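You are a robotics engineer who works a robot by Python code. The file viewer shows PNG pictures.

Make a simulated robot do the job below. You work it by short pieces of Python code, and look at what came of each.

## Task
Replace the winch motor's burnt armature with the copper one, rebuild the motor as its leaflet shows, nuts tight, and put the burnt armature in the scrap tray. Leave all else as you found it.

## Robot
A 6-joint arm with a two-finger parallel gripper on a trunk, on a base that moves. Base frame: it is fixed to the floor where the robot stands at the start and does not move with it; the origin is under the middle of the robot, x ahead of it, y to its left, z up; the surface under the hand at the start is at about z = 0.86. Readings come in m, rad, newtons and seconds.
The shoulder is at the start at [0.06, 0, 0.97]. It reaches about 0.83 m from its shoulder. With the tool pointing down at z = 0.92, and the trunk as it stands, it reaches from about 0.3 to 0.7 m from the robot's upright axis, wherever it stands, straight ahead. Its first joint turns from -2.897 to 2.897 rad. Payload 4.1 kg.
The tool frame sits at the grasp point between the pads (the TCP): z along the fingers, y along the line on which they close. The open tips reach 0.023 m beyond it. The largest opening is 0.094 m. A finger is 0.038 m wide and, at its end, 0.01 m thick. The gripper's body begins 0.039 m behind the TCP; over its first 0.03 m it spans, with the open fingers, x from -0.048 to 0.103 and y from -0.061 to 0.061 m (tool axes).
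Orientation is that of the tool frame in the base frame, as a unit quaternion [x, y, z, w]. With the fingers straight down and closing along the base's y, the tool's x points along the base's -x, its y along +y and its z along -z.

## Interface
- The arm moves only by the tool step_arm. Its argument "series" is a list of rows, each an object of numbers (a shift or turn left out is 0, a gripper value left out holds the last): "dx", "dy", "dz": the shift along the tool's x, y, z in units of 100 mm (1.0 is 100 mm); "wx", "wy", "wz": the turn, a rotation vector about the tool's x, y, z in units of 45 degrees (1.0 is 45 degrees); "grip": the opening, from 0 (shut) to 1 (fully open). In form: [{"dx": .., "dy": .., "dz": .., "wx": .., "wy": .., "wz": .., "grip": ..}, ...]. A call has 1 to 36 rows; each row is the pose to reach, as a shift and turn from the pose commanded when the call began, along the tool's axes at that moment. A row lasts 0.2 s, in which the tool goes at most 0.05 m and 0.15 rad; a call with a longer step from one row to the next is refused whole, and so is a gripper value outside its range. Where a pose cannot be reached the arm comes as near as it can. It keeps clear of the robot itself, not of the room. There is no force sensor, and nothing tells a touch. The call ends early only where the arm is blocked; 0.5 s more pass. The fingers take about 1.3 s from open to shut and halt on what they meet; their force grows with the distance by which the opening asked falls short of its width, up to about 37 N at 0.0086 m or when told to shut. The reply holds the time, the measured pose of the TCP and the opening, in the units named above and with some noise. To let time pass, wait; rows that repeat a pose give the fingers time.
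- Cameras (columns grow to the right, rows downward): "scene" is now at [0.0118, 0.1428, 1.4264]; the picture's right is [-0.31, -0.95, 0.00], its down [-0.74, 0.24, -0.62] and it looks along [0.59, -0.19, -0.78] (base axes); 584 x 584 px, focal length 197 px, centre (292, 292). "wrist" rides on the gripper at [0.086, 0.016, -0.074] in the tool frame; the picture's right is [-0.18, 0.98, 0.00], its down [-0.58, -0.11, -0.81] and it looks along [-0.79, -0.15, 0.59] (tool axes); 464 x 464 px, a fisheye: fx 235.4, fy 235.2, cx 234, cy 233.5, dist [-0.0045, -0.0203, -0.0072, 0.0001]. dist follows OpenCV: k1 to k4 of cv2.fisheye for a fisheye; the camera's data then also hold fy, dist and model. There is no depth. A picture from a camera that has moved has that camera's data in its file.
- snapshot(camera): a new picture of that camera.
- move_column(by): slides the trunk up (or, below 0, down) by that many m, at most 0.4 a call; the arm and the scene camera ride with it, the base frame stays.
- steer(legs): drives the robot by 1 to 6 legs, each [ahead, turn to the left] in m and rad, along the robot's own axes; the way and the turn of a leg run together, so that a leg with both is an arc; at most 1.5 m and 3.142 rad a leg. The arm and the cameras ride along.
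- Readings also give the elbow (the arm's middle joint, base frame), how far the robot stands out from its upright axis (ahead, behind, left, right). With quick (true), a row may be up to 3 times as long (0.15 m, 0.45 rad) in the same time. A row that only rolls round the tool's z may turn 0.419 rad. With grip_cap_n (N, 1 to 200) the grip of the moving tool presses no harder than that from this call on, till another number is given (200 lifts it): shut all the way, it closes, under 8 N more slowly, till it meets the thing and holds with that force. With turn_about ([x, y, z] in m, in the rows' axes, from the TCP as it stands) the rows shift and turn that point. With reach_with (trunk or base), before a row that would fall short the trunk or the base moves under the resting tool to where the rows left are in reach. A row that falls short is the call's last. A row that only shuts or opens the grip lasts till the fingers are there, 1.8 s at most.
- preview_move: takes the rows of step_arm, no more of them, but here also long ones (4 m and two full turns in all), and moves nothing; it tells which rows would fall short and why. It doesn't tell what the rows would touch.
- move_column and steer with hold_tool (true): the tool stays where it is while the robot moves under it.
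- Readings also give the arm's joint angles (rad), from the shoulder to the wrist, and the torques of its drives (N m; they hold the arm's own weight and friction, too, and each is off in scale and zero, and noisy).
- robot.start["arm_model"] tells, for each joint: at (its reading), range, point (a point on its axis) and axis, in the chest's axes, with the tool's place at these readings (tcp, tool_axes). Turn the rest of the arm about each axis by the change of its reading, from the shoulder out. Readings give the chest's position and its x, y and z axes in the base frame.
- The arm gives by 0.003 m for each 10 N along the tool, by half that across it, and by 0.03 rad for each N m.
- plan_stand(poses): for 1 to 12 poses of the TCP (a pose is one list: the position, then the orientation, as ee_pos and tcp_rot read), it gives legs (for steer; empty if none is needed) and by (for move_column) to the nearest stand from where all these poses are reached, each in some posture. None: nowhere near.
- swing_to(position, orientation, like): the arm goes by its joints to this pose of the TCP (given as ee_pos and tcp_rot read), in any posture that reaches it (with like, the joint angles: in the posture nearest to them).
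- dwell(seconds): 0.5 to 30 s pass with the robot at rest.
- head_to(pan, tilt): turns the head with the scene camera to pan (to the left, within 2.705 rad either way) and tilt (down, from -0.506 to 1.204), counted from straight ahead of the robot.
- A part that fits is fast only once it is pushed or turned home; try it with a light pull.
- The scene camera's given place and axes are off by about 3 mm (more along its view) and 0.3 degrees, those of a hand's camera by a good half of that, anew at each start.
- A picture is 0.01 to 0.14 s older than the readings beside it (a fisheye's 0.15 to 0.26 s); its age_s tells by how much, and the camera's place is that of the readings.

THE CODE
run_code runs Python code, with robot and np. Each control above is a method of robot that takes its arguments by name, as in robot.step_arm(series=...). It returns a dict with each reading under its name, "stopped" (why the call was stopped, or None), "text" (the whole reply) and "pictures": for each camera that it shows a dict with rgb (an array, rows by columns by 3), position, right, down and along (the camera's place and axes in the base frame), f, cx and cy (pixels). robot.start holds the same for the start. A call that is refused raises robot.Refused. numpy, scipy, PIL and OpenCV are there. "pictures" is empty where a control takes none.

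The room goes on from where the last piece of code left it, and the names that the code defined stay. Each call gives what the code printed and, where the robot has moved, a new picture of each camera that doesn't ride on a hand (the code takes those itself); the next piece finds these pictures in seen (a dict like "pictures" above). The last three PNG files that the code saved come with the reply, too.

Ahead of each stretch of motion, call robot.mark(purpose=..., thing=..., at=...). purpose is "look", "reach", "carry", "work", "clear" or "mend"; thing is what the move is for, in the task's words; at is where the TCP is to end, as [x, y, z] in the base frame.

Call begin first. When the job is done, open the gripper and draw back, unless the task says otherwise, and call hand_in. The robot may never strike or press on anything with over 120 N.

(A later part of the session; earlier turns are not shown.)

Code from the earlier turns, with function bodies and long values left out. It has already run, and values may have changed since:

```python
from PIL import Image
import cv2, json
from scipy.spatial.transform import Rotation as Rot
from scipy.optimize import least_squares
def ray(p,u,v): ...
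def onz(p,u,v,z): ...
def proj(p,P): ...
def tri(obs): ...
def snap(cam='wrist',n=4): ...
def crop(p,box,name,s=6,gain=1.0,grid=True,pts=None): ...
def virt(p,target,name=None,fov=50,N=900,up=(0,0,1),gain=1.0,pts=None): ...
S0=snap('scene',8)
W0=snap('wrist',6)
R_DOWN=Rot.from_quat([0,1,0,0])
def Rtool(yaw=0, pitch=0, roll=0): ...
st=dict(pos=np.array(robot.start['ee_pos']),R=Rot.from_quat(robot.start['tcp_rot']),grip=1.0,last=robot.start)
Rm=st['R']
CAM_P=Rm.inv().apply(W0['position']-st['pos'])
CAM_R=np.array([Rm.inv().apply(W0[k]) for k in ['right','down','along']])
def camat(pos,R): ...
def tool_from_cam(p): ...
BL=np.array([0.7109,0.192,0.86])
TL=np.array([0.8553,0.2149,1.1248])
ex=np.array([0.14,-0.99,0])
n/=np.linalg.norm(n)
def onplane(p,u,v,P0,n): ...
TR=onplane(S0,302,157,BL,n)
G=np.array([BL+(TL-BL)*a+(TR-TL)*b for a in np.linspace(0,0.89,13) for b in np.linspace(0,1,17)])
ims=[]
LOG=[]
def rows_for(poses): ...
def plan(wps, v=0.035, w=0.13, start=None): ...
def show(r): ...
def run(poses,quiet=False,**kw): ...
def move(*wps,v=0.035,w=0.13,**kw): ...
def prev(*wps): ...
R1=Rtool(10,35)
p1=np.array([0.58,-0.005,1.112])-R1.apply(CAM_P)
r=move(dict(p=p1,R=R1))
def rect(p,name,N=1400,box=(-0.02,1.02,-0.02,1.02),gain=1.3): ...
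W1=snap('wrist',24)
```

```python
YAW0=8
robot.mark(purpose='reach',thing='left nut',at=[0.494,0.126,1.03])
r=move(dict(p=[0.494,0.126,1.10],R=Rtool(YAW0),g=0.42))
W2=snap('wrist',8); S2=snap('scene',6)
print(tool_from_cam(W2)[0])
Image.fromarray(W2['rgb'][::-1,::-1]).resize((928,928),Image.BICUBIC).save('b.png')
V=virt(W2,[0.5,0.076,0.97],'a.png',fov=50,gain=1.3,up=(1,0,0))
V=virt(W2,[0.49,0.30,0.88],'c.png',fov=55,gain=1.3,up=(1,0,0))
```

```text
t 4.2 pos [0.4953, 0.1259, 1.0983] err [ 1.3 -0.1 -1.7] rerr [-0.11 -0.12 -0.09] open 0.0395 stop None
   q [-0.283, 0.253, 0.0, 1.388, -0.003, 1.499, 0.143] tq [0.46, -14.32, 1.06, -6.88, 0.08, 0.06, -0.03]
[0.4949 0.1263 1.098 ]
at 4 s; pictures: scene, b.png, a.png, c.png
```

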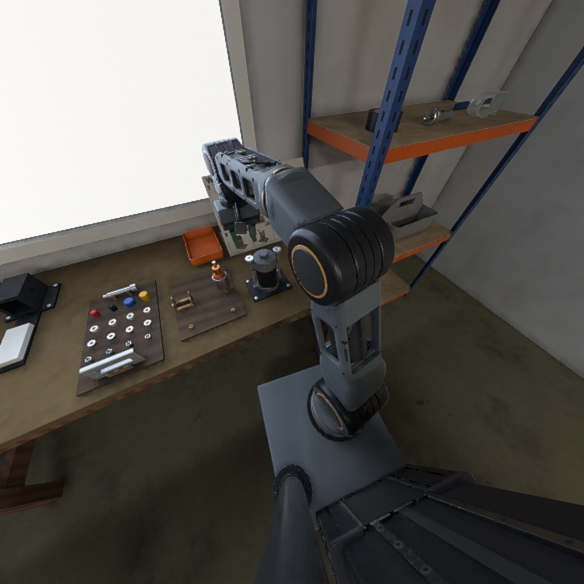

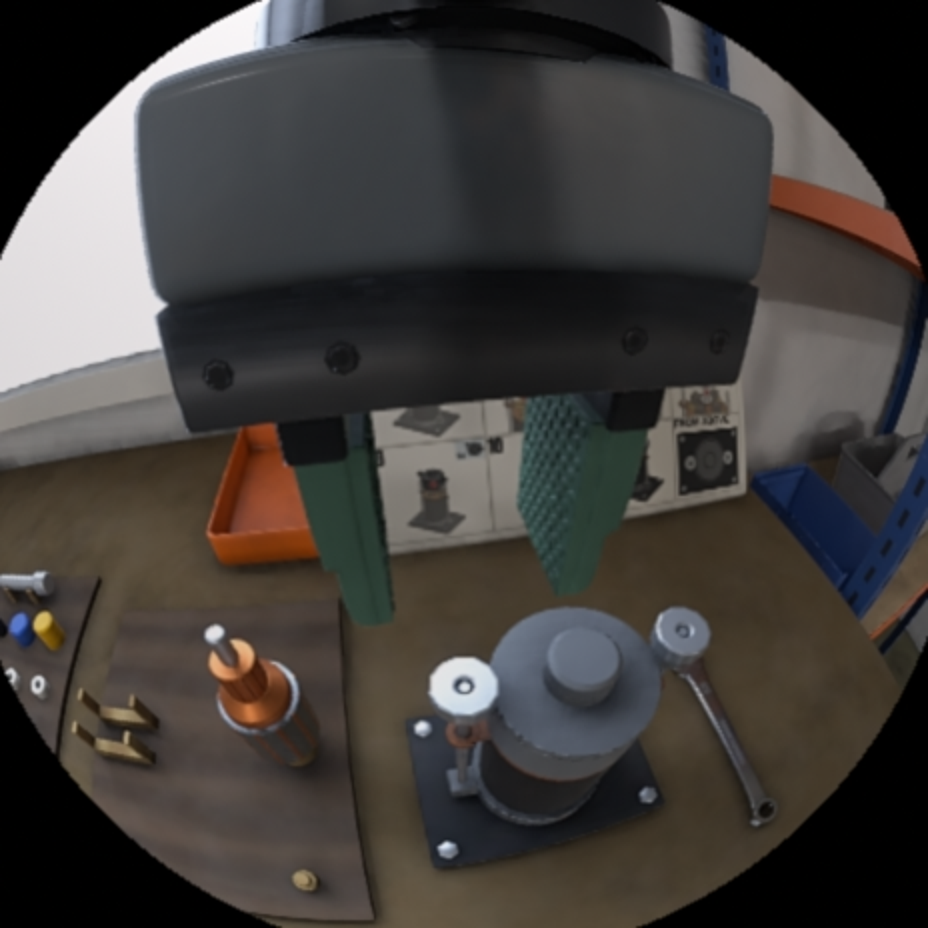

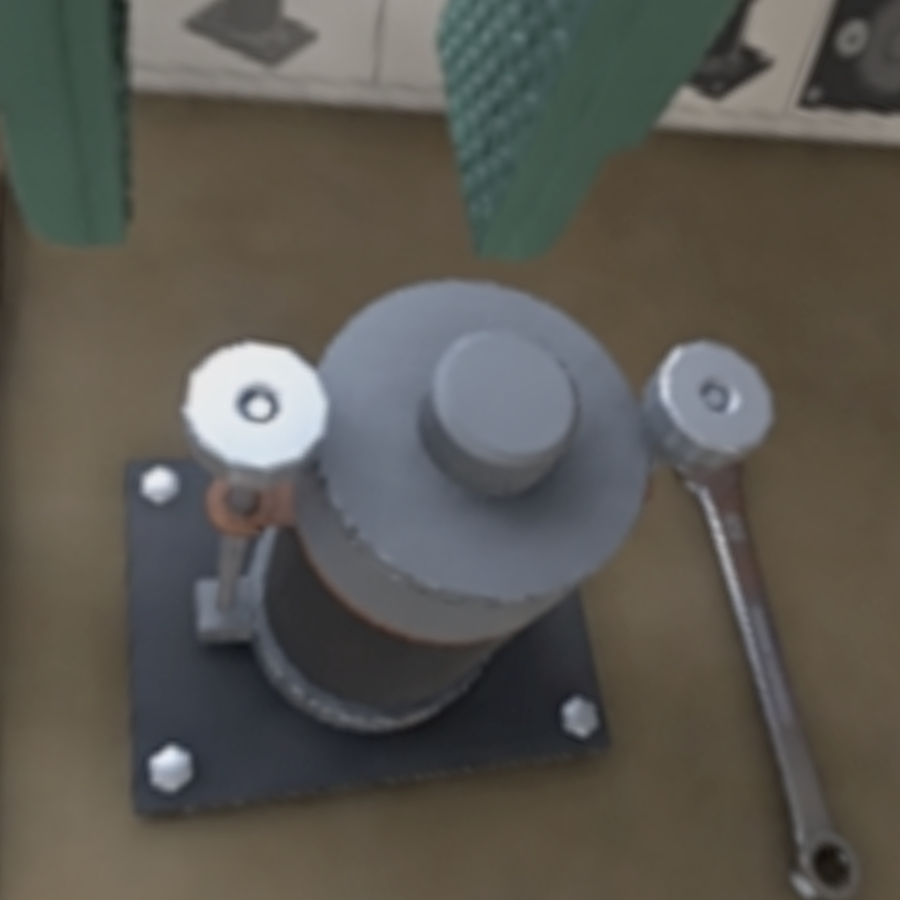

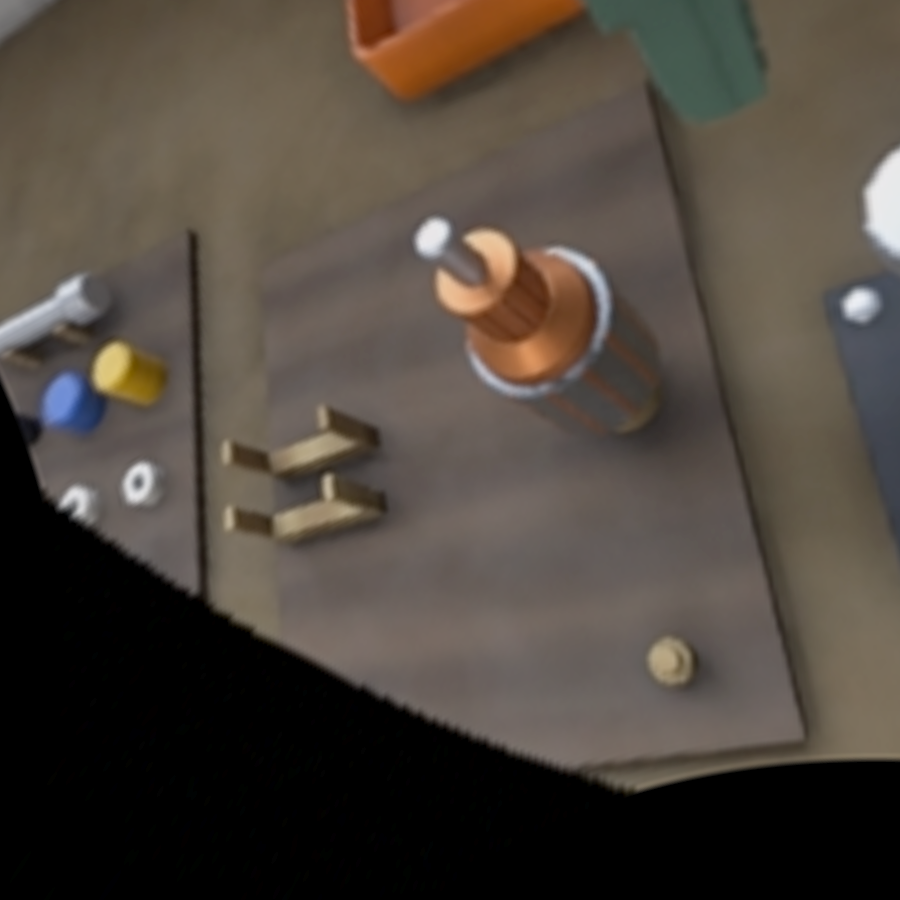

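```python
from PIL import ImageDraw
def top(p,c,z,half=0.04,N=640,gain=1.3,marks=None,step=0.01,yaw=0):
    # image up = +x, left = +y
    t=np.linspace(half,-half,N); X,Y=np.meshgrid(c[0]+t,c[1]+t,indexing='ij')
    m=proj(p,np.stack([X,Y,np.full_like(X,z)],-1)).astype(np.float32)
    img=cv2.remap(p['rgb'],m[...,0],m[...,1],cv2.INTER_CUBIC)
    im=Image.fromarray(np.clip(255*(img/255.)**(1/gain),0,255).astype(np.uint8)); d=ImageDraw.Draw(im)
    px=lambda x,y:((c[1]+half-y)/(2*half)*(N-1),(c[0]+half-x)/(2*half)*(N-1))
    for x in np.arange(np.ceil((c[0]-half)/step)*step,c[0]+half,step):
        v=px(x,0)[1]; d.line([(0,v),(8,v)],fill='yellow'); d.text((10,v-5),'%.0f'%(x*1000),fill='yellow')
        for y in np.arange(np.ceil((c[1]-half)/step)*step,c[1]+half,step):
            u=px(0,y)[0]; d.point([(u,v),(u+1,v),(u-1,v),(u,v+1),(u,v-1)],fill='yellow')
    for y in np.arange(np.ceil((c[1]-half)/step)*step,c[1]+half,step):
        u=px(0,y)[0]; d.line([(u,0),(u,8)],fill='yellow'); d.text((u-8,10),'%.0f'%(y*1000),fill='yellow')
    for mk in marks or []:
        u,v=px(mk[0],mk[1]); rr=(mk[2] if len(mk)>2 else 0.0003)/(2*half)*(N-1)
        for a in np.linspace(0,2*np.pi,48): d.ellipse([u+rr*np.cos(a)-.7,v+rr*np.sin(a)-.7,u+rr*np.cos(a)+.7,v+rr*np.sin(a)+.7],fill=(0,255,0))
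    return im
def row(ims,name):
    W=sum(i.width for i in ims);H=max(i.height for i in ims);o=Image.new('RGB',(W,H));x=0
    for i in ims:o.paste(i,(x,0));x+=i.width
    o.save(name)
from scipy.ndimage import map_coordinates, gaussian_filter
def edgepts(p,c,r,angs,rng=0.002,sign=0,chan=None):
    img=p['rgb'].astype(float)
    rs=np.linspace(-rng,rng,41); out=[]
    for a in angs:
        e=np.array([np.cos(a),np.sin(a),0]); P=np.array(c)+(r+rs)[:,None]*e
        m=proj(p,P)
        v=np.stack([map_coordinates(img[...,k],[m[:,1],m[:,0]],order=3,mode='nearest') for k in range(3)],-1) if False else cv2.remap(p['rgb'].astype(np.float32),m[None,:,0].astype(np.float32),m[None,:,1].astype(np.float32),cv2.INTER_CUBIC)[0]
        v=gaussian_filter(v,(1.5,0),mode='nearest'); g=np.gradient(v,axis=0)
        s=np.linalg.norm(g,axis=1) if sign==0 else np.maximum(sign*g@(np.array(chan) if chan is not None else np.ones(3)/1.732),0)
        i=np.argmax(s)
        if i<2 or i>38 or s[i]<=0: continue
        wgt=np.maximum(s-0.6*s[i],0); lo=i;hi=i
        while lo>0 and wgt[lo-1]>0: lo-=1
        while hi<40 and wgt[hi+1]>0: hi+=1
        rr=(rs[lo:hi+1]*wgt[lo:hi+1]).sum()/wgt[lo:hi+1].sum()
        out.append(proj(p,np.array(c)+(r+rr)*e))
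    return np.array(out)
def fitcirc(views,c,r,fix=(),rng=0.002,sign=0,chan=None,it=3,verbose=True):
    # views: list of p or (p,angs)
    x=np.array([*c,r],float); names=['x','y','z','r']; free=[i for i in range(4) if names[i] not in fix]
    for k in range(it):
        E=[]
        for v in views:
            p,angs=v if isinstance(v,tuple) else (v,np.linspace(0,2*np.pi,48,endpoint=False))
            pts=edgepts(p,x[:3],x[3],angs,rng if k==0 else rng*0.7,sign,chan)
            if len(pts): E.append((np.array(p['position']),np.array([ray(p,*q) for q in pts])))
        def res(y):
            z=x.copy();z[free]=y;o=[]
            for O,D in E:
                P=O+D*((z[2]-O[2])/D[:,2])[:,None]; o.append(np.hypot(P[:,0]-z[0],P[:,1]-z[1])-z[3])
            return np.concatenate(o)*1000
        s=least_squares(res,x[free],loss='soft_l1',f_scale=0.2,x_scale=0.001); x[free]=s.x
    if verbose: print('circ',np.round(x*1000,2),'med res',np.round(np.median(np.abs(s.fun)),2),len(s.fun))
    return x
row([top(W2,(0.497,0.077),1.013,0.07),top(W0,(0.497,0.077),1.013,0.07)],'a.png')
row([top(W2,(0.50,0.30),0.872,0.14,900,step=0.02)],'b.png')
```

```text
at 4 s; pictures: a.png, b.png
```

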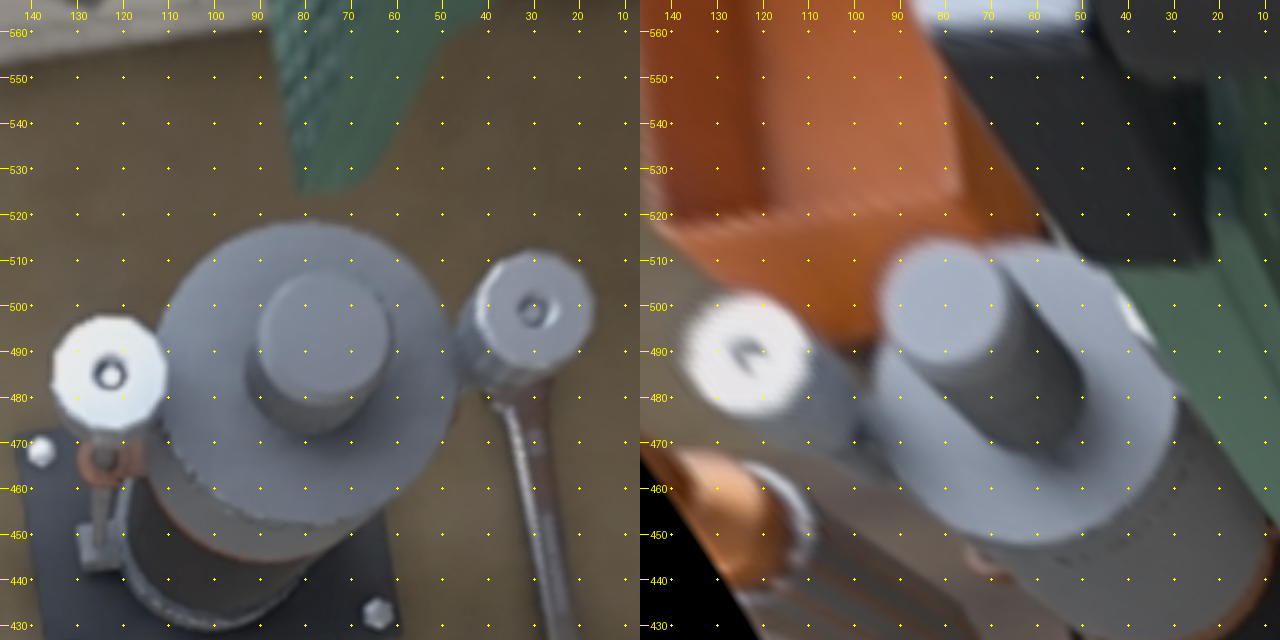

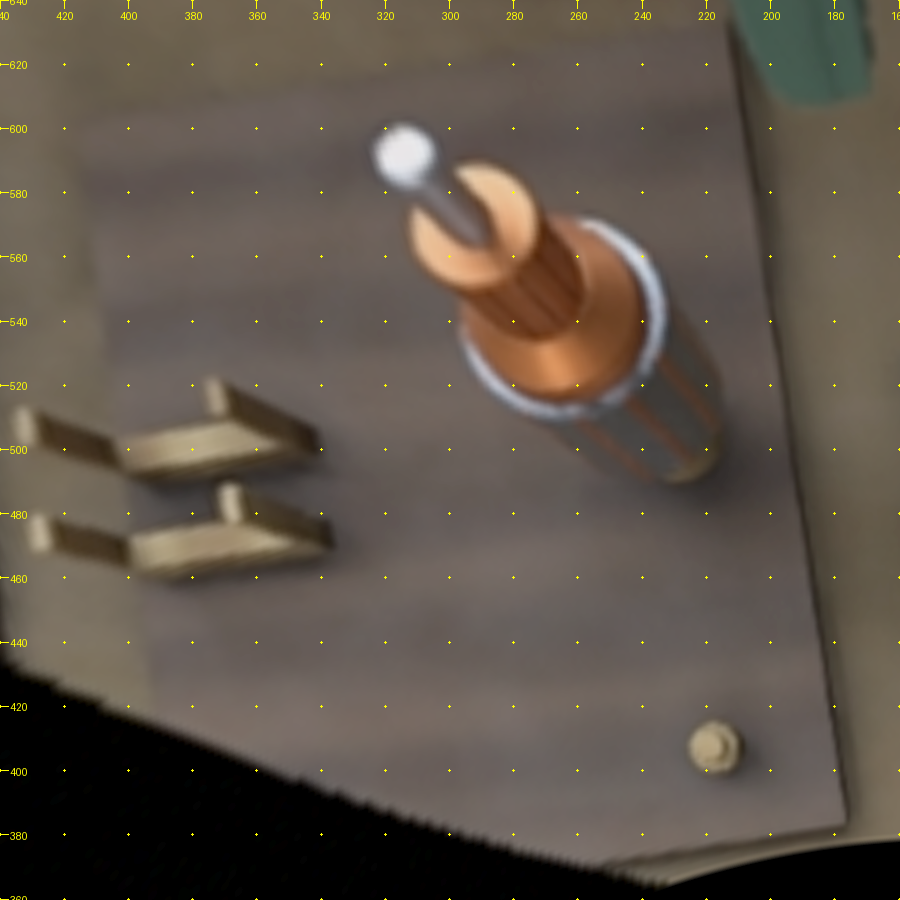

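```python
def cal_add(p,r=None):
    r=r or st['last']
    CAL.append((np.array(r['ee_pos']),Rot.from_quat(r['tcp_rot']),np.array(p['position']),np.array([p['right'],p['down'],p['along']]),st['pos'].copy(),st['R']))
CAL=[]
cal_add(W2); cal_add(W1,LOG[0][2]); cal_add(W0,robot.start)
def look(n=4,save=None):
    p=snap('wrist',n); cal_add(p); p['cmd']=(st['pos'].copy(),st['R']); p['open']=st['last']['opening']; PICS.append(p)
    if save: Image.fromarray(p['rgb'][::-1,::-1]).resize((928,928),Image.BICUBIC).save(save)
    return p
PICS=[W0,W1,W2]
robot.mark(purpose='reach',thing='left nut',at=[0.4865,0.123,1.027])
r=move(dict(p=[0.4865,0.123,1.048],R=Rtool(-148),g=0.40),w=0.148)
W3=look(6,'b.png')
print(tool_from_cam(W3)[0])
row([top(W2,(0.492,0.077),1.013,0.07),top(W3,(0.492,0.077),1.013,0.07)],'a.png')
```

```text
t 8.5 pos [0.487, 0.123, 1.0502] err [0.5 0.  2.2] rerr [ 0.08  0.14 -0.2 ] open 0.0386 stop None
   q [-0.279, 0.236, 0.0, 1.559, 0.002, 1.347, 2.868] tq [-0.28, -13.87, 1.0, -6.66, 0.09, 0.0, -0.01]
[0.4875 0.1209 1.0492]
at 8 s; pictures: scene, b.png, a.png
```

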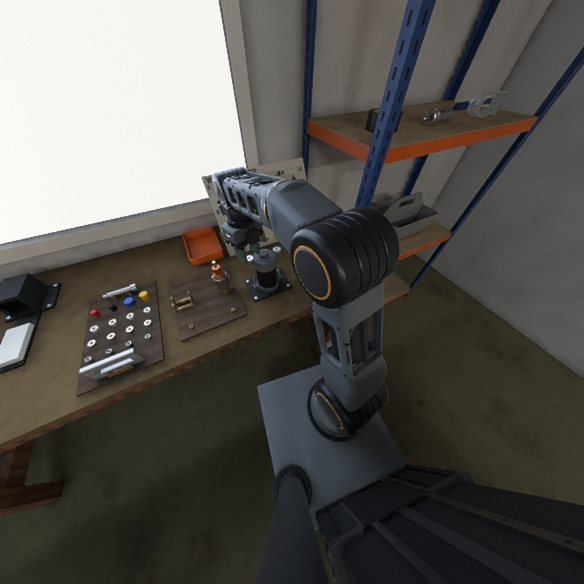

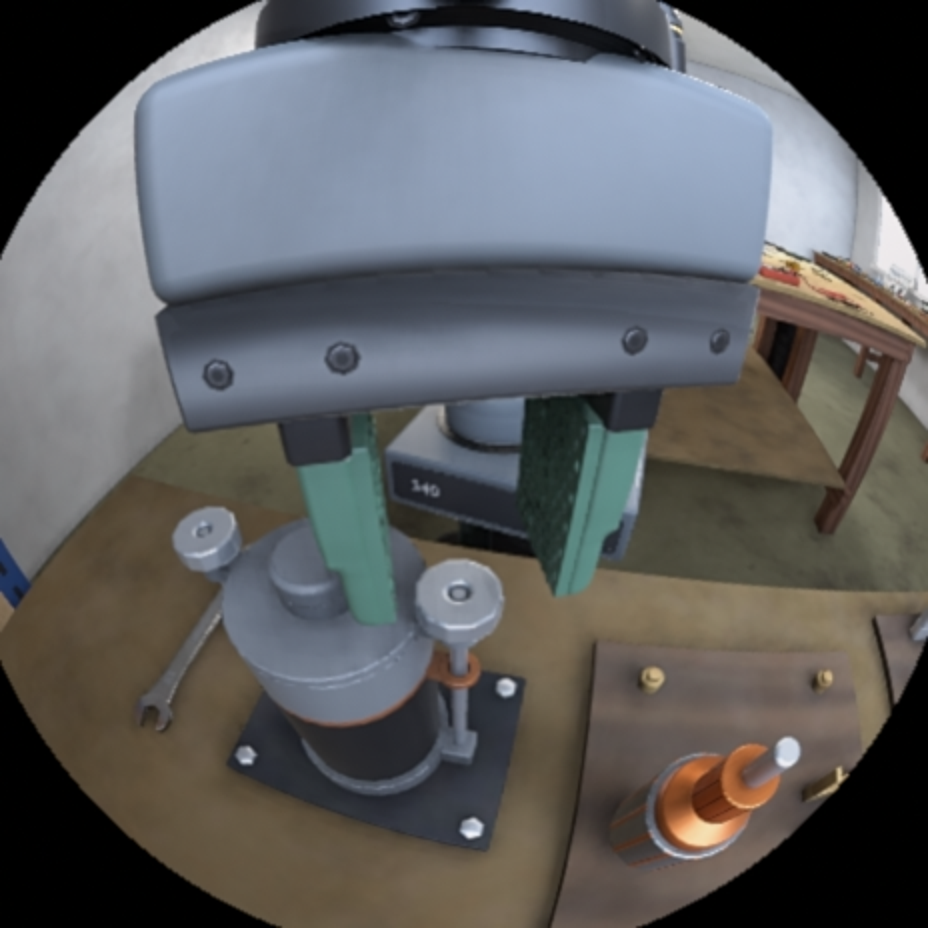

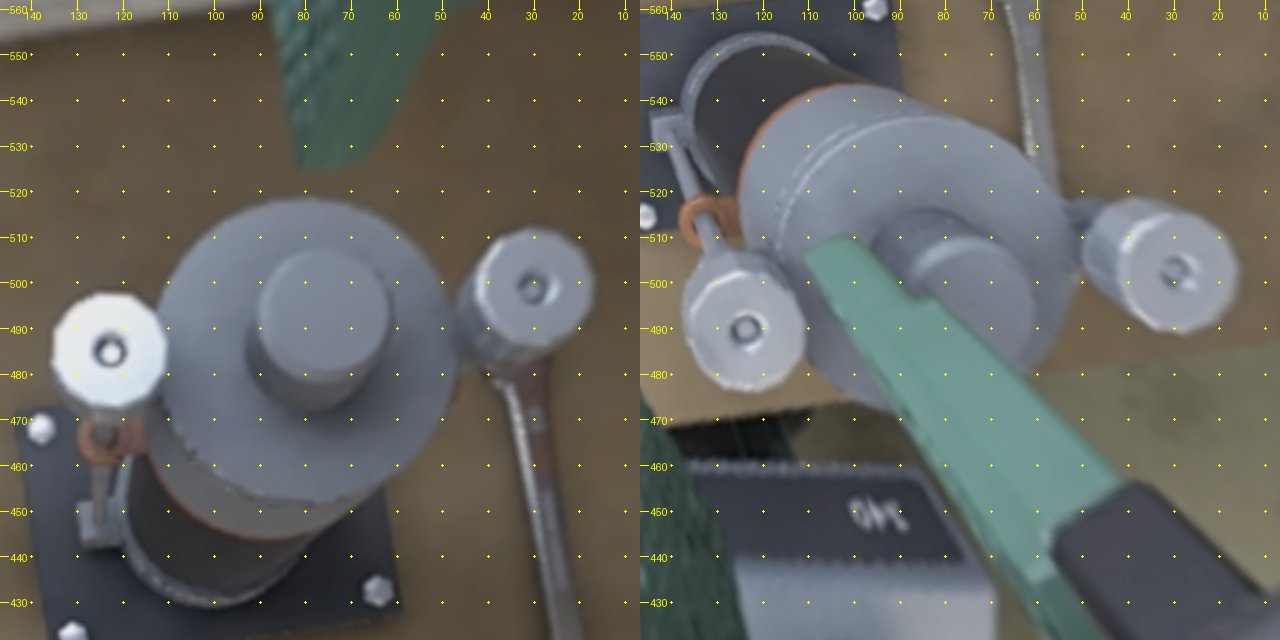

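```python
feat={'nutL':(0.487,0.1228,1.0095),'nutR':(0.5005,0.029,1.0095),'knob':(0.494,0.076,1.0145),'bFL':(0.441,0.131,0.868),'bFR':(0.459,0.006,0.868),'bBL':(0.528,0.146,0.868),'bBR':(0.546,0.02,0.868),'pegR':(0.4075,0.215,0.878),'cu':(0.5075,0.229,1.0)}
def sheet(views,feat,name,half=0.018,N=220):
    o=Image.new('RGB',(N*len(feat),N*len(views)))
    for j,(k,c) in enumerate(feat.items()):
        for i,p in enumerate(views): o.paste(top(p,c,c[2],half,N,step=0.005 if half<0.012 else 0.01),(j*N,i*N))
    o.save(name)
ks=list(feat)
sheet([W0,W2,W3,S0],{k:feat[k] for k in ks[:5]},'a.png',N=260)
sheet([W0,W2,W3,S0],{k:feat[k] for k in ks[5:]},'b.png',N=260)
```

```text
at 8 s; pictures: a.png, b.png
```

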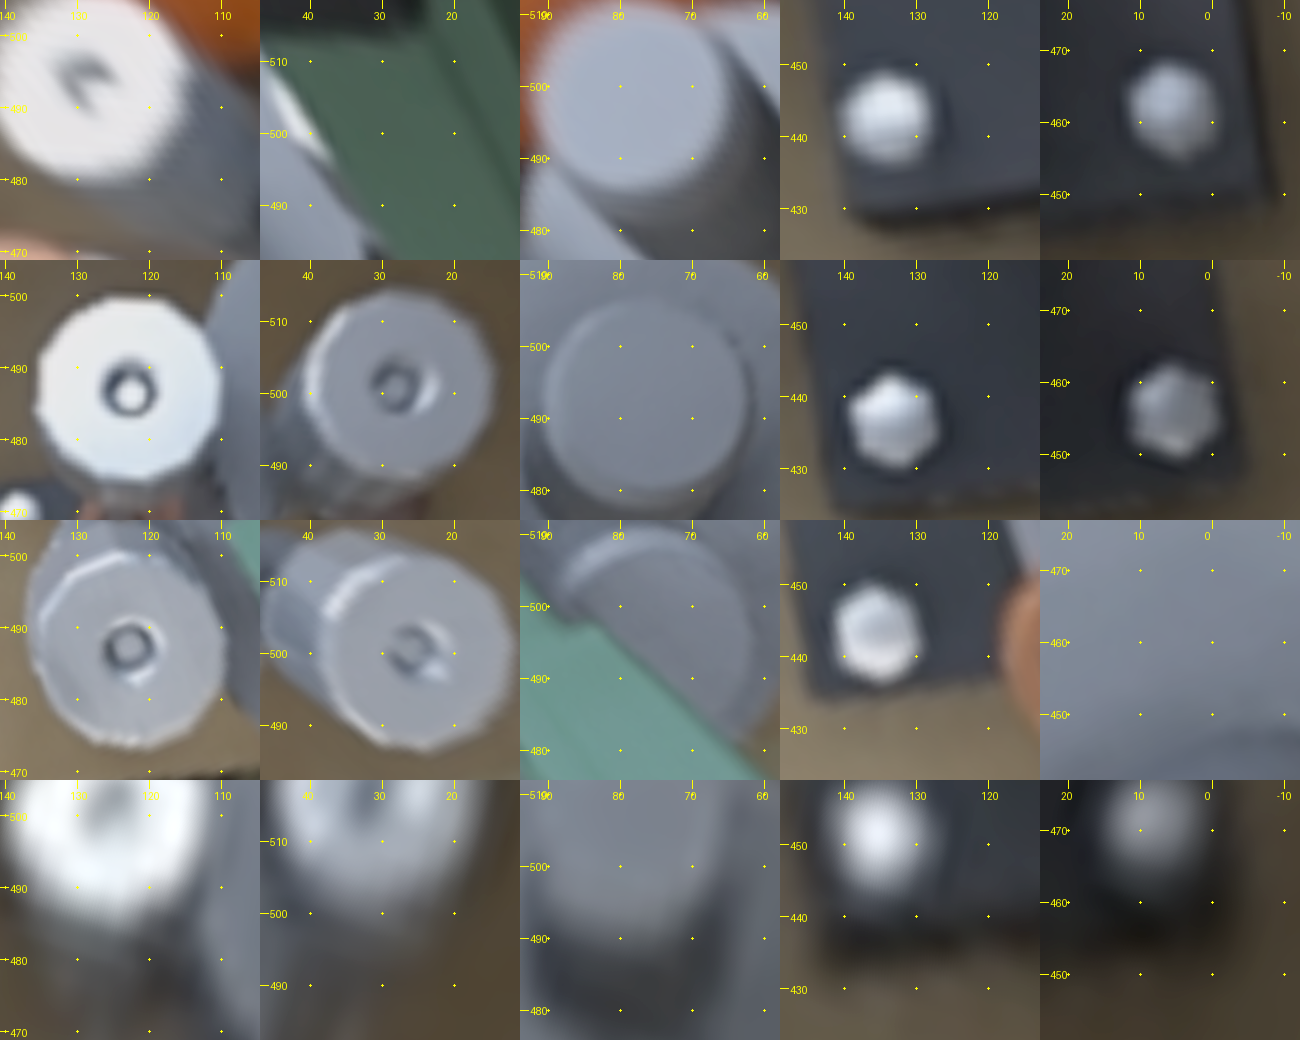

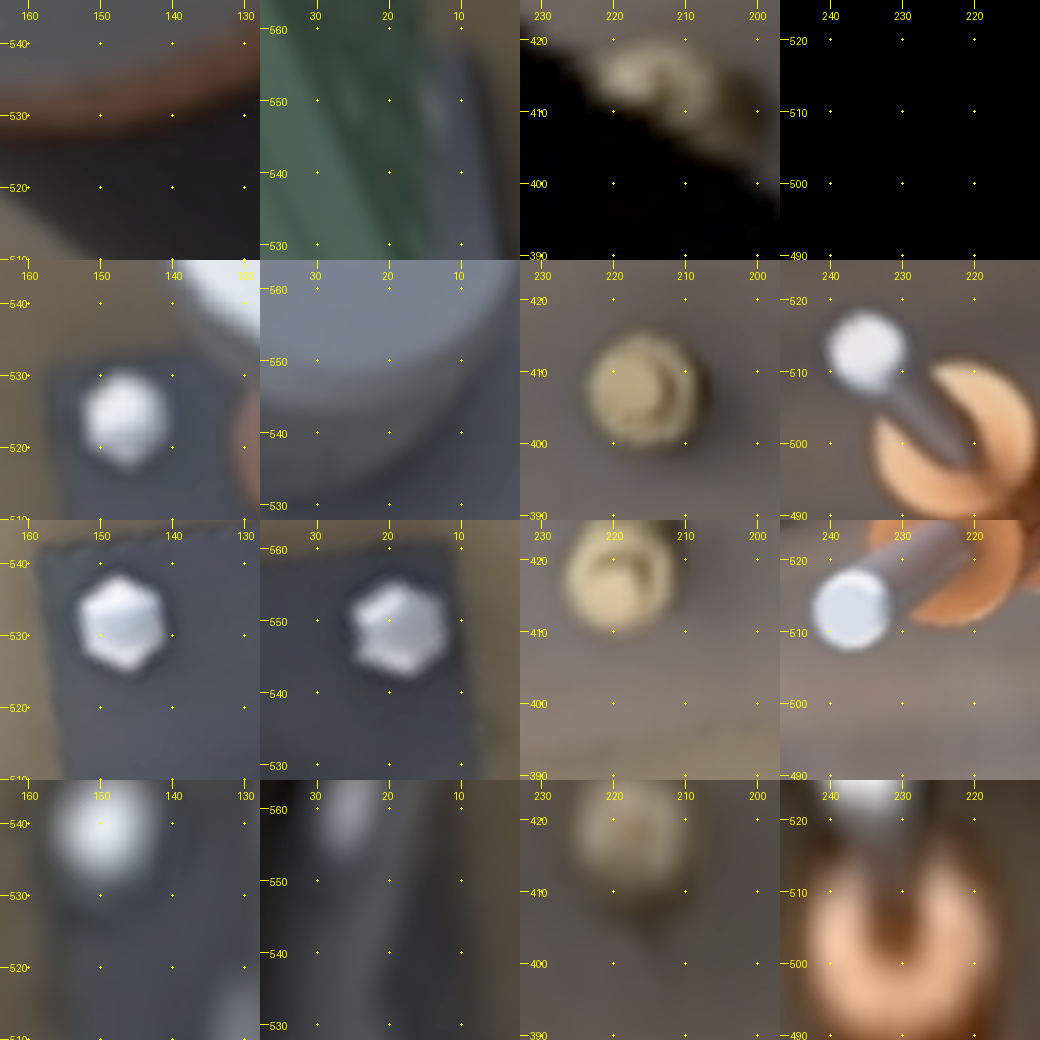

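```python
OBS=[]  # (pic, name, u, v, sigma)
def addobs(p,name,xy,z,s=0.4):
    u,v=proj(p,[xy[0]/1000,xy[1]/1000,z]); OBS.append((p,name,u,v,s))
for p,d in [(W0,dict(nutL=(494.3,128.3),knob=(498.5,78.2),bFL=(443,134.5),bFR=(462,5.3))),
 (W2,dict(nutL=(487.1,122.7),nutR=(501.2,27.5),knob=(493.5,76.5),bFL=(436.8,133.2),bFR=(456.2,5.3),bBL=(524.2,146.5),pegR=(407.5,218),cu=(512.7,235))),
 (W3,dict(nutL=(487.2,122.4),nutR=(500.3,24.7),bFL=(443.2,135.5),bBL=(531.7,147),bBR=(549,18.5),pegR=(414.3,220.3),cu=(513.2,237))),
 (S0,dict(nutL=(503,126),nutR=(517,32),bFL=(451,135.5),bFR=(471.5,8),bBL=(539,149.5)))]:
    for k,xy in d.items(): addobs(p,k,xy,feat[k][2])
def corr(p,m):
    q=dict(p); M=np.array([p['right'],p['down'],p['along']]).T
    M2=M@Rot.from_rotvec(m[3:6]).as_matrix()
    q['position']=np.array(p['position'])+M@m[:3]; q['right'],q['down'],q['along']=M2.T
    if len(m)>6:
        q['f']=p['f']*(1+m[6])
        if 'fy' in p: q['fy']=p['fy']*(1+m[6])
    return q
def BA(sp=0.002,sr=0.003,sf=1e-5,pp=1e-5,pr=1e-5,verbose=True):
    names=sorted({o[1] for o in OBS}); pics=[]
    for o in OBS:
        if not any(o[0] is q for q in pics): pics.append(o[0])
    pi=[next(i for i,q in enumerate(pics) if q is o[0]) for o in OBS]
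    x0=np.concatenate([np.zeros(14),np.array([feat[k] for k in names]).ravel(),np.zeros(6*len(pics))])
    def res(x):
        mw,ms=x[:7],x[7:14];X=x[14:14+3*len(names)].reshape(-1,3);E=x[14+3*len(names):].reshape(-1,6)
        cp=[corr(corr(p,mw if p.get('model') else ms),e) for p,e in zip(pics,E)]
        o=[(proj(cp[i],X[names.index(k)])-[u,v])/s for i,(p,k,u,v,s) in zip(pi,OBS)]
        return np.concatenate([np.ravel(o),mw[:3]/sp,mw[3:6]/sr,[mw[6]/sf],ms[:3]/0.003,ms[3:6]/0.005,[ms[6]/sf],(E[:,:3]/pp).ravel(),(E[:,3:]/pr).ravel()])
    s=least_squares(res,x0,x_scale=0.001); x=s.x
    cov=np.linalg.inv(s.jac.T@s.jac); sd=np.sqrt(np.diag(cov))
    X=x[14:14+3*len(names)].reshape(-1,3)
    if verbose:
        print('cost',2*s.cost,'n',2*len(OBS)); print('wrist',x[:7]*1000,'sd',sd[:7]*1000); print('scene',x[7:14]*1000)
        for i,k in enumerate(names): print(k,np.round(X[i]*1000,1),np.round(sd[14+3*i:17+3*i]*1000,1))
        if pp>1e-4: print(np.round(x[14+3*len(names):].reshape(-1,6)*1000,2))
    return x[:7],x[7:14],dict(zip(names,X)),s.fun[:2*len(OBS)].reshape(-1,2)
mw,ms,X,rs=BA(); print(np.round(rs,1).tolist())
mw,ms,X,rs=BA(sf=0.01)
mw,ms,X,rs=BA(pp=0.0007,pr=0.002)
for c in CAL: print(c[1].inv().apply(c[2]-c[0]), c[5].inv().apply(c[2]-c[4]), Rot.from_matrix(c[3].T@CAM_R).__mul__(c[1].inv()).as_rotvec(degrees=True))
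```

```text
cost 60.52310504453203 n 48
wrist [-1.3239  1.6776  1.9078 -4.7473 13.4975 -9.031  -0.    ] sd [0.3665 1.5111 1.166  2.1496 1.6689 1.1265 0.01  ]
scene [ 2.2646  1.5792 -0.378  -3.9973  3.5514 -1.4278 -0.    ]
bBL [528.  146.5 869.5] [0.4 0.3 2.6]
bBR [ 559.4  105.1 1031.6] [ 2422271.6 17542359.4 32768000. ]
bFL [441.  132.7 871.5] [0.4 0.3 2.1]
bFR [462.7   5.4 870.4] [0.7 0.4 2.1]
cu [ 511.1  232.3 1005.9] [0.3 0.6 2. ]
knob [ 496.6   77.1 1017. ] [0.5 0.3 1.9]
nutL [ 488.   122.6 1015. ] [0.2 0.2 1.9]
nutR [ 502.6   31.  1016.2] [0.3 0.5 1.9]
pegR [409.8 216.9 879.2] [0.7 0.7 2.6]
[[1.3, -0.3], [0.2, -0.4], [0.9, -1.5], [0.5, -1.5], [-0.6, 0.3], [-1.0, 0.7], [-0.1, 0.3], [0.9, 1.2], [-0.2, 1.6], [-1.2, 0.7], [0.9, -0.0], [0.4, 0.1], [-0.1, -0.4], [-1.0, -0.6], [1.4, 0.4], [-0.8, -0.0], [-0.0, 0.0], [1.0, 0.1], [0.3, 0.0], [0.6, 0.3], [0.0, -0.8], [-0.4, 0.2], [0.2, -0.2], [-0.1, 0.9]]
code11:30: RuntimeWarning: invalid value encountered in sqrt
  cov=np.linalg.inv(s.jac.T@s.jac); sd=np.sqrt(np.diag(cov))
cost 59.64734604461603 n 48
wrist [-1.2544  2.0544  2.4193 -5.624  12.8874 -8.711  -3.5785] sd [0.3724 1.5814 1.3367 2.3638 1.797  1.181  3.8933]
scene [ 2.2458  1.4133 -0.2521 -3.7349  3.7132 -1.483  -2.0931]
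bBL [528.  146.5 870.1] [0.4 0.3 2.7]
bBR [  195.1 -2610.4 -4037. ] [nan nan nan]
bFL [440.9 132.8 872.2] [0.4 0.3 2.2]
bFR [462.5   5.3 871.3] [0.7 0.4 2.3]
cu [ 511.2  232.1 1006.6] [0.3 0.6 2.1]
knob [ 496.7   77.1 1017.7] [0.5 0.3 2.1]
nutL [ 488.1  122.6 1015.8] [0.2 0.2 2.1]
nutR [ 502.5   31.1 1017. ] [0.3 0.5 2.1]
pegR [409.5 217.1 879.4] [0.8 0.7 2.6]
cost 24.53133980977003 n 48
wrist [-0.1911  1.4248  1.4867 -3.5479  4.1126 -1.3643  0.    ] sd [0.6305 1.5837 1.2702 2.2724 2.3845 2.0458 0.01  ]
scene [ 1.907   1.3423 -0.235  -3.3398  3.0365  0.7442 -0.    ]
bBL [529.1 145.9 870.2] [0.8 0.8 3. ]
bBR [547.7  22.9 879.1] [ 3646966.4 24798182.1 46340950. ]
bFL [442.  133.3 871.7] [0.7 0.7 2.6]
bFR [461.8   5.9 871.1] [0.9 0.8 2.6]
cu [ 513.3  231.5 1006.4] [0.7 1.1 2.2]
knob [ 496.7   76.9 1017.4] [0.7 0.6 2.1]
nutL [ 488.9  122.6 1015.2] [0.6 0.6 2.1]
nutR [ 502.4   30.8 1016.3] [0.6 0.9 2.1]
pegR [412.2 217.5 879.8] [1.1 1.2 3.1]
[[ 0.27 -0.4  -0.87  1.86  1.66 -0.31]
 [-0.29  0.79  0.77 -3.1  -0.88  0.19]
 [-0.01 -0.22  0.29 -0.34  1.04 -0.49]
 [ 0.1   0.07 -0.01 -0.53  0.49  0.12]]
[ 0.087   0.0148 -0.074 ] [ 0.0859  0.0148 -0.0721] [0.1512 0.0278 0.1272]
[ 0.0886  0.0161 -0.0746] [-0.0673 -0.1409 -0.0109] [0.0802 0.0141 0.2097]
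[ 0.0867  0.0147 -0.0743] [ 0.1856 -0.1725 -0.0366] [-0.  0.  0.]
[ 0.086   0.0166 -0.0734] [ 0.0864  0.0173 -0.0754] [-0.1406 -0.1347 -0.0381]
at 8 s; pictures: none, as the robot has not moved
```

```python
OBS=[o for o in OBS if o[1]!='bBR']
mw,ms,X,rs=BA(sp=0.004,sr=0.03); print(np.round(rs,1).tolist())
CAM_P=np.array([0.0865,0.0158,-0.0741])
def toolcam(m=None):
    q=camat(np.zeros(3),Rot.identity()); return corr(q,m) if m is not None else q
def fingerpts(op):
    P=[]
    for s in (-1,1):
        for t in np.linspace(0,1,12):
            P+= [[0.019,s*op/2,0.023-0.055*t],[-0.019,s*op/2,0.023-0.055*t],[0.019-0.038*t,s*op/2,0.023],[0.019,s*(op/2+0.01*t),0.023]]
    return np.array(P)
crop(W3,(150,135,330,270),'a.png',7,1.2,pts=proj(toolcam(),fingerpts(0.0383)))
crop(W3,(150,135,330,270),'b.png',7,1.2,pts=proj(toolcam(mw),fingerpts(0.0383)))
crop(W1,(70,130,400,280),'c.png',4,1.2,pts=proj(toolcam(),fingerpts(0.0937)))
```

```text
cost 15.300949935995254 n 46
wrist [-2.4173  2.1737  1.2595 -8.324  19.7491 -9.9122 -0.    ] sd [0.4364 2.4878 1.9138 3.1741 2.0427 1.2261 0.01  ]
scene [ 2.0709  1.1765 -0.1918 -2.6018  3.1682 -1.2896 -0.    ]
bBL [527.7 146.5 873. ] [0.4 0.3 3.7]
bFL [441.  132.5 873.7] [0.4 0.3 3.3]
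bFR [463.6   5.7 871.3] [0.7 0.4 3.3]
cu [ 510.8  232.  1007.5] [0.3 0.6 3.2]
knob [ 496.4   77.3 1018.8] [0.5 0.3 3.2]
nutL [ 488.   122.8 1016.5] [0.2 0.2 3.1]
nutR [ 503.    31.4 1017.8] [0.3 0.5 3.1]
pegR [410.1 215.8 882.3] [0.8 0.7 3.7]
[[0.1, 0.4], [-0.3, 0.6], [0.6, -0.4], [0.2, -0.7], [0.6, -0.4], [-0.8, 0.5], [0.1, -0.5], [0.5, 0.1], [-0.1, 0.7], [-1.6, 0.5], [0.5, -0.0], [0.1, 0.0], [0.5, 0.0], [-0.9, -0.5], [0.9, -0.1], [-1.1, -0.2], [0.5, 0.0], [0.0, 0.0], [0.6, 0.5], [-0.1, -0.9], [-0.1, 0.2], [0.1, -0.1], [-0.3, 0.4]]
at 8 s; pictures: a.png, b.png, c.png
```

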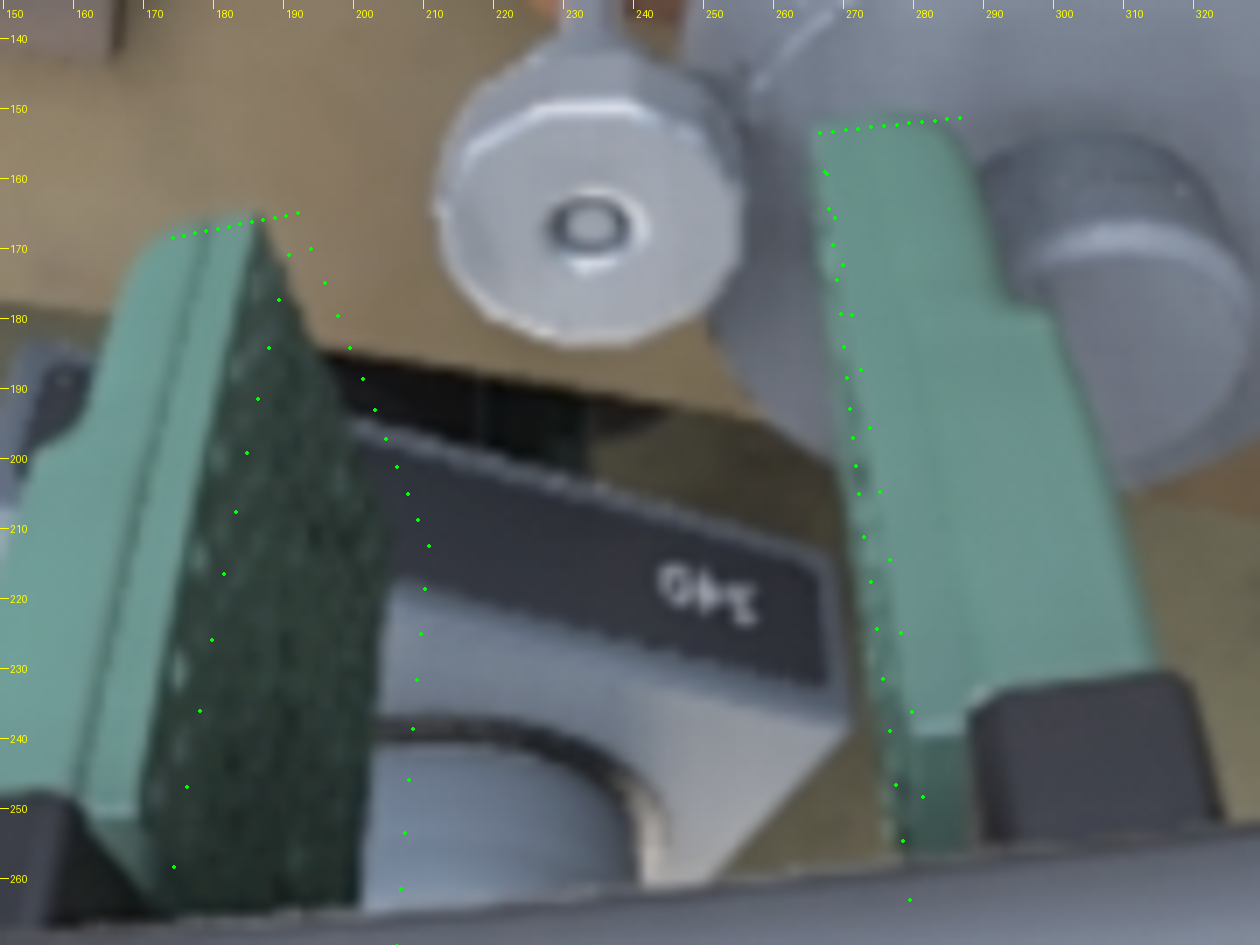

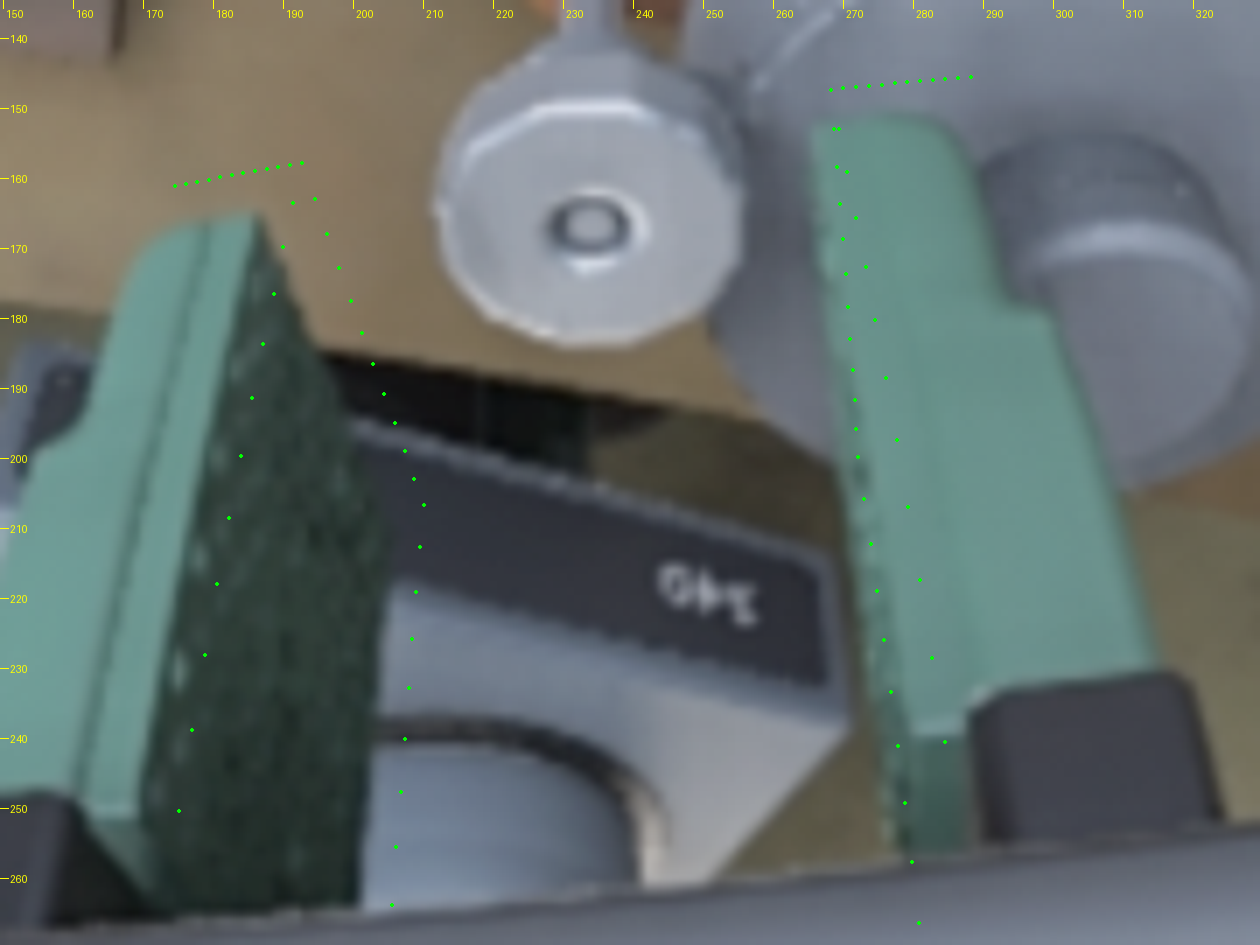

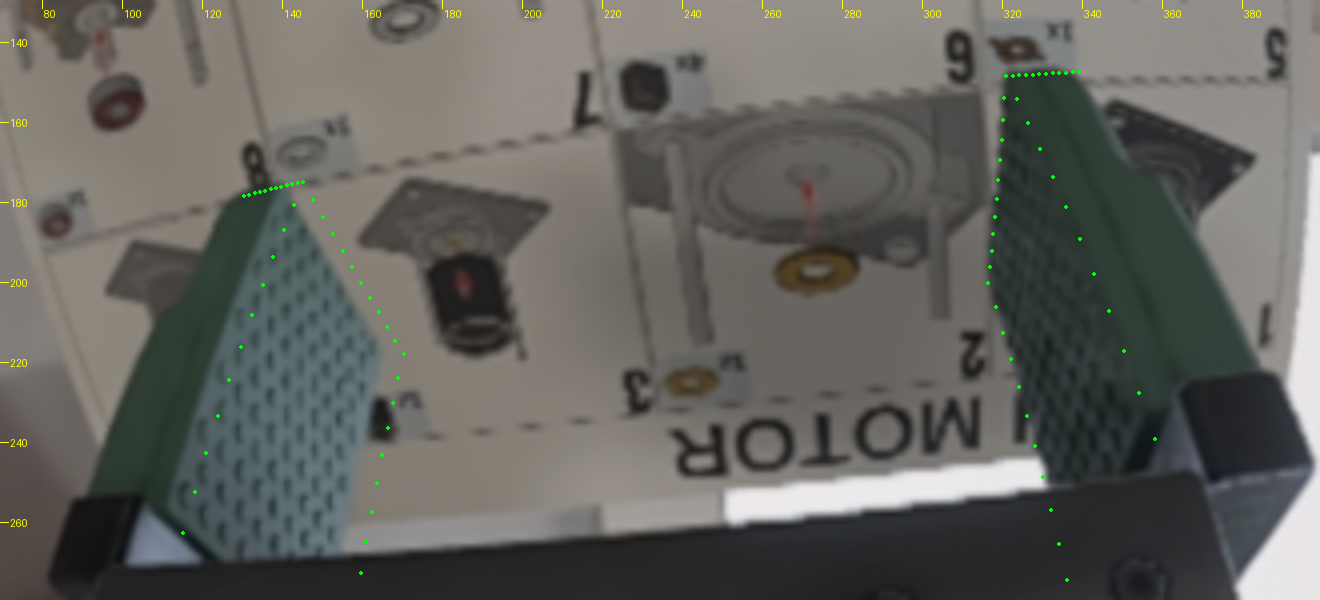

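```python
g=np.max([p['rgb'].astype(float).max(2) for p in PICS],0)
g=W3['rgb'].astype(float).mean(2)
pts=[]
for a in np.radians(np.arange(0,360,2)):
    rs_=np.arange(225,275,0.1); u=232+rs_*np.cos(a); v=232+rs_*np.sin(a)
    ok=(u>0)&(u<463)&(v>0)&(v<463)
    if ok.sum()<50: continue
    val=map_coordinates(g,[v[ok],u[ok]],order=1)
    if val[-1]>6: continue
    i=np.where(val>15)[0]
    if len(i)==0 or i[-1]<45: continue
    i=i[-1]; lv=val[i-35]
    j=np.where(val[:i+1]>lv/2)[0][-1]
    pts.append((u[ok][j],v[ok][j]))
pts=np.array(pts); s=least_squares(lambda x:np.hypot(pts[:,0]-x[0],pts[:,1]-x[1])-x[2],[232,232,245],loss='soft_l1',f_scale=0.3); print(s.x,len(pts),np.std(s.fun))
crop(W3,(150,140,230,275),'a.png',9,1.0)
crop(W2,(240,140,330,275),'b.png',9,1.0)
```

```text
[234.0085 233.5606 250.2583] 88 0.20389675815052077
at 8 s; pictures: a.png, b.png
```

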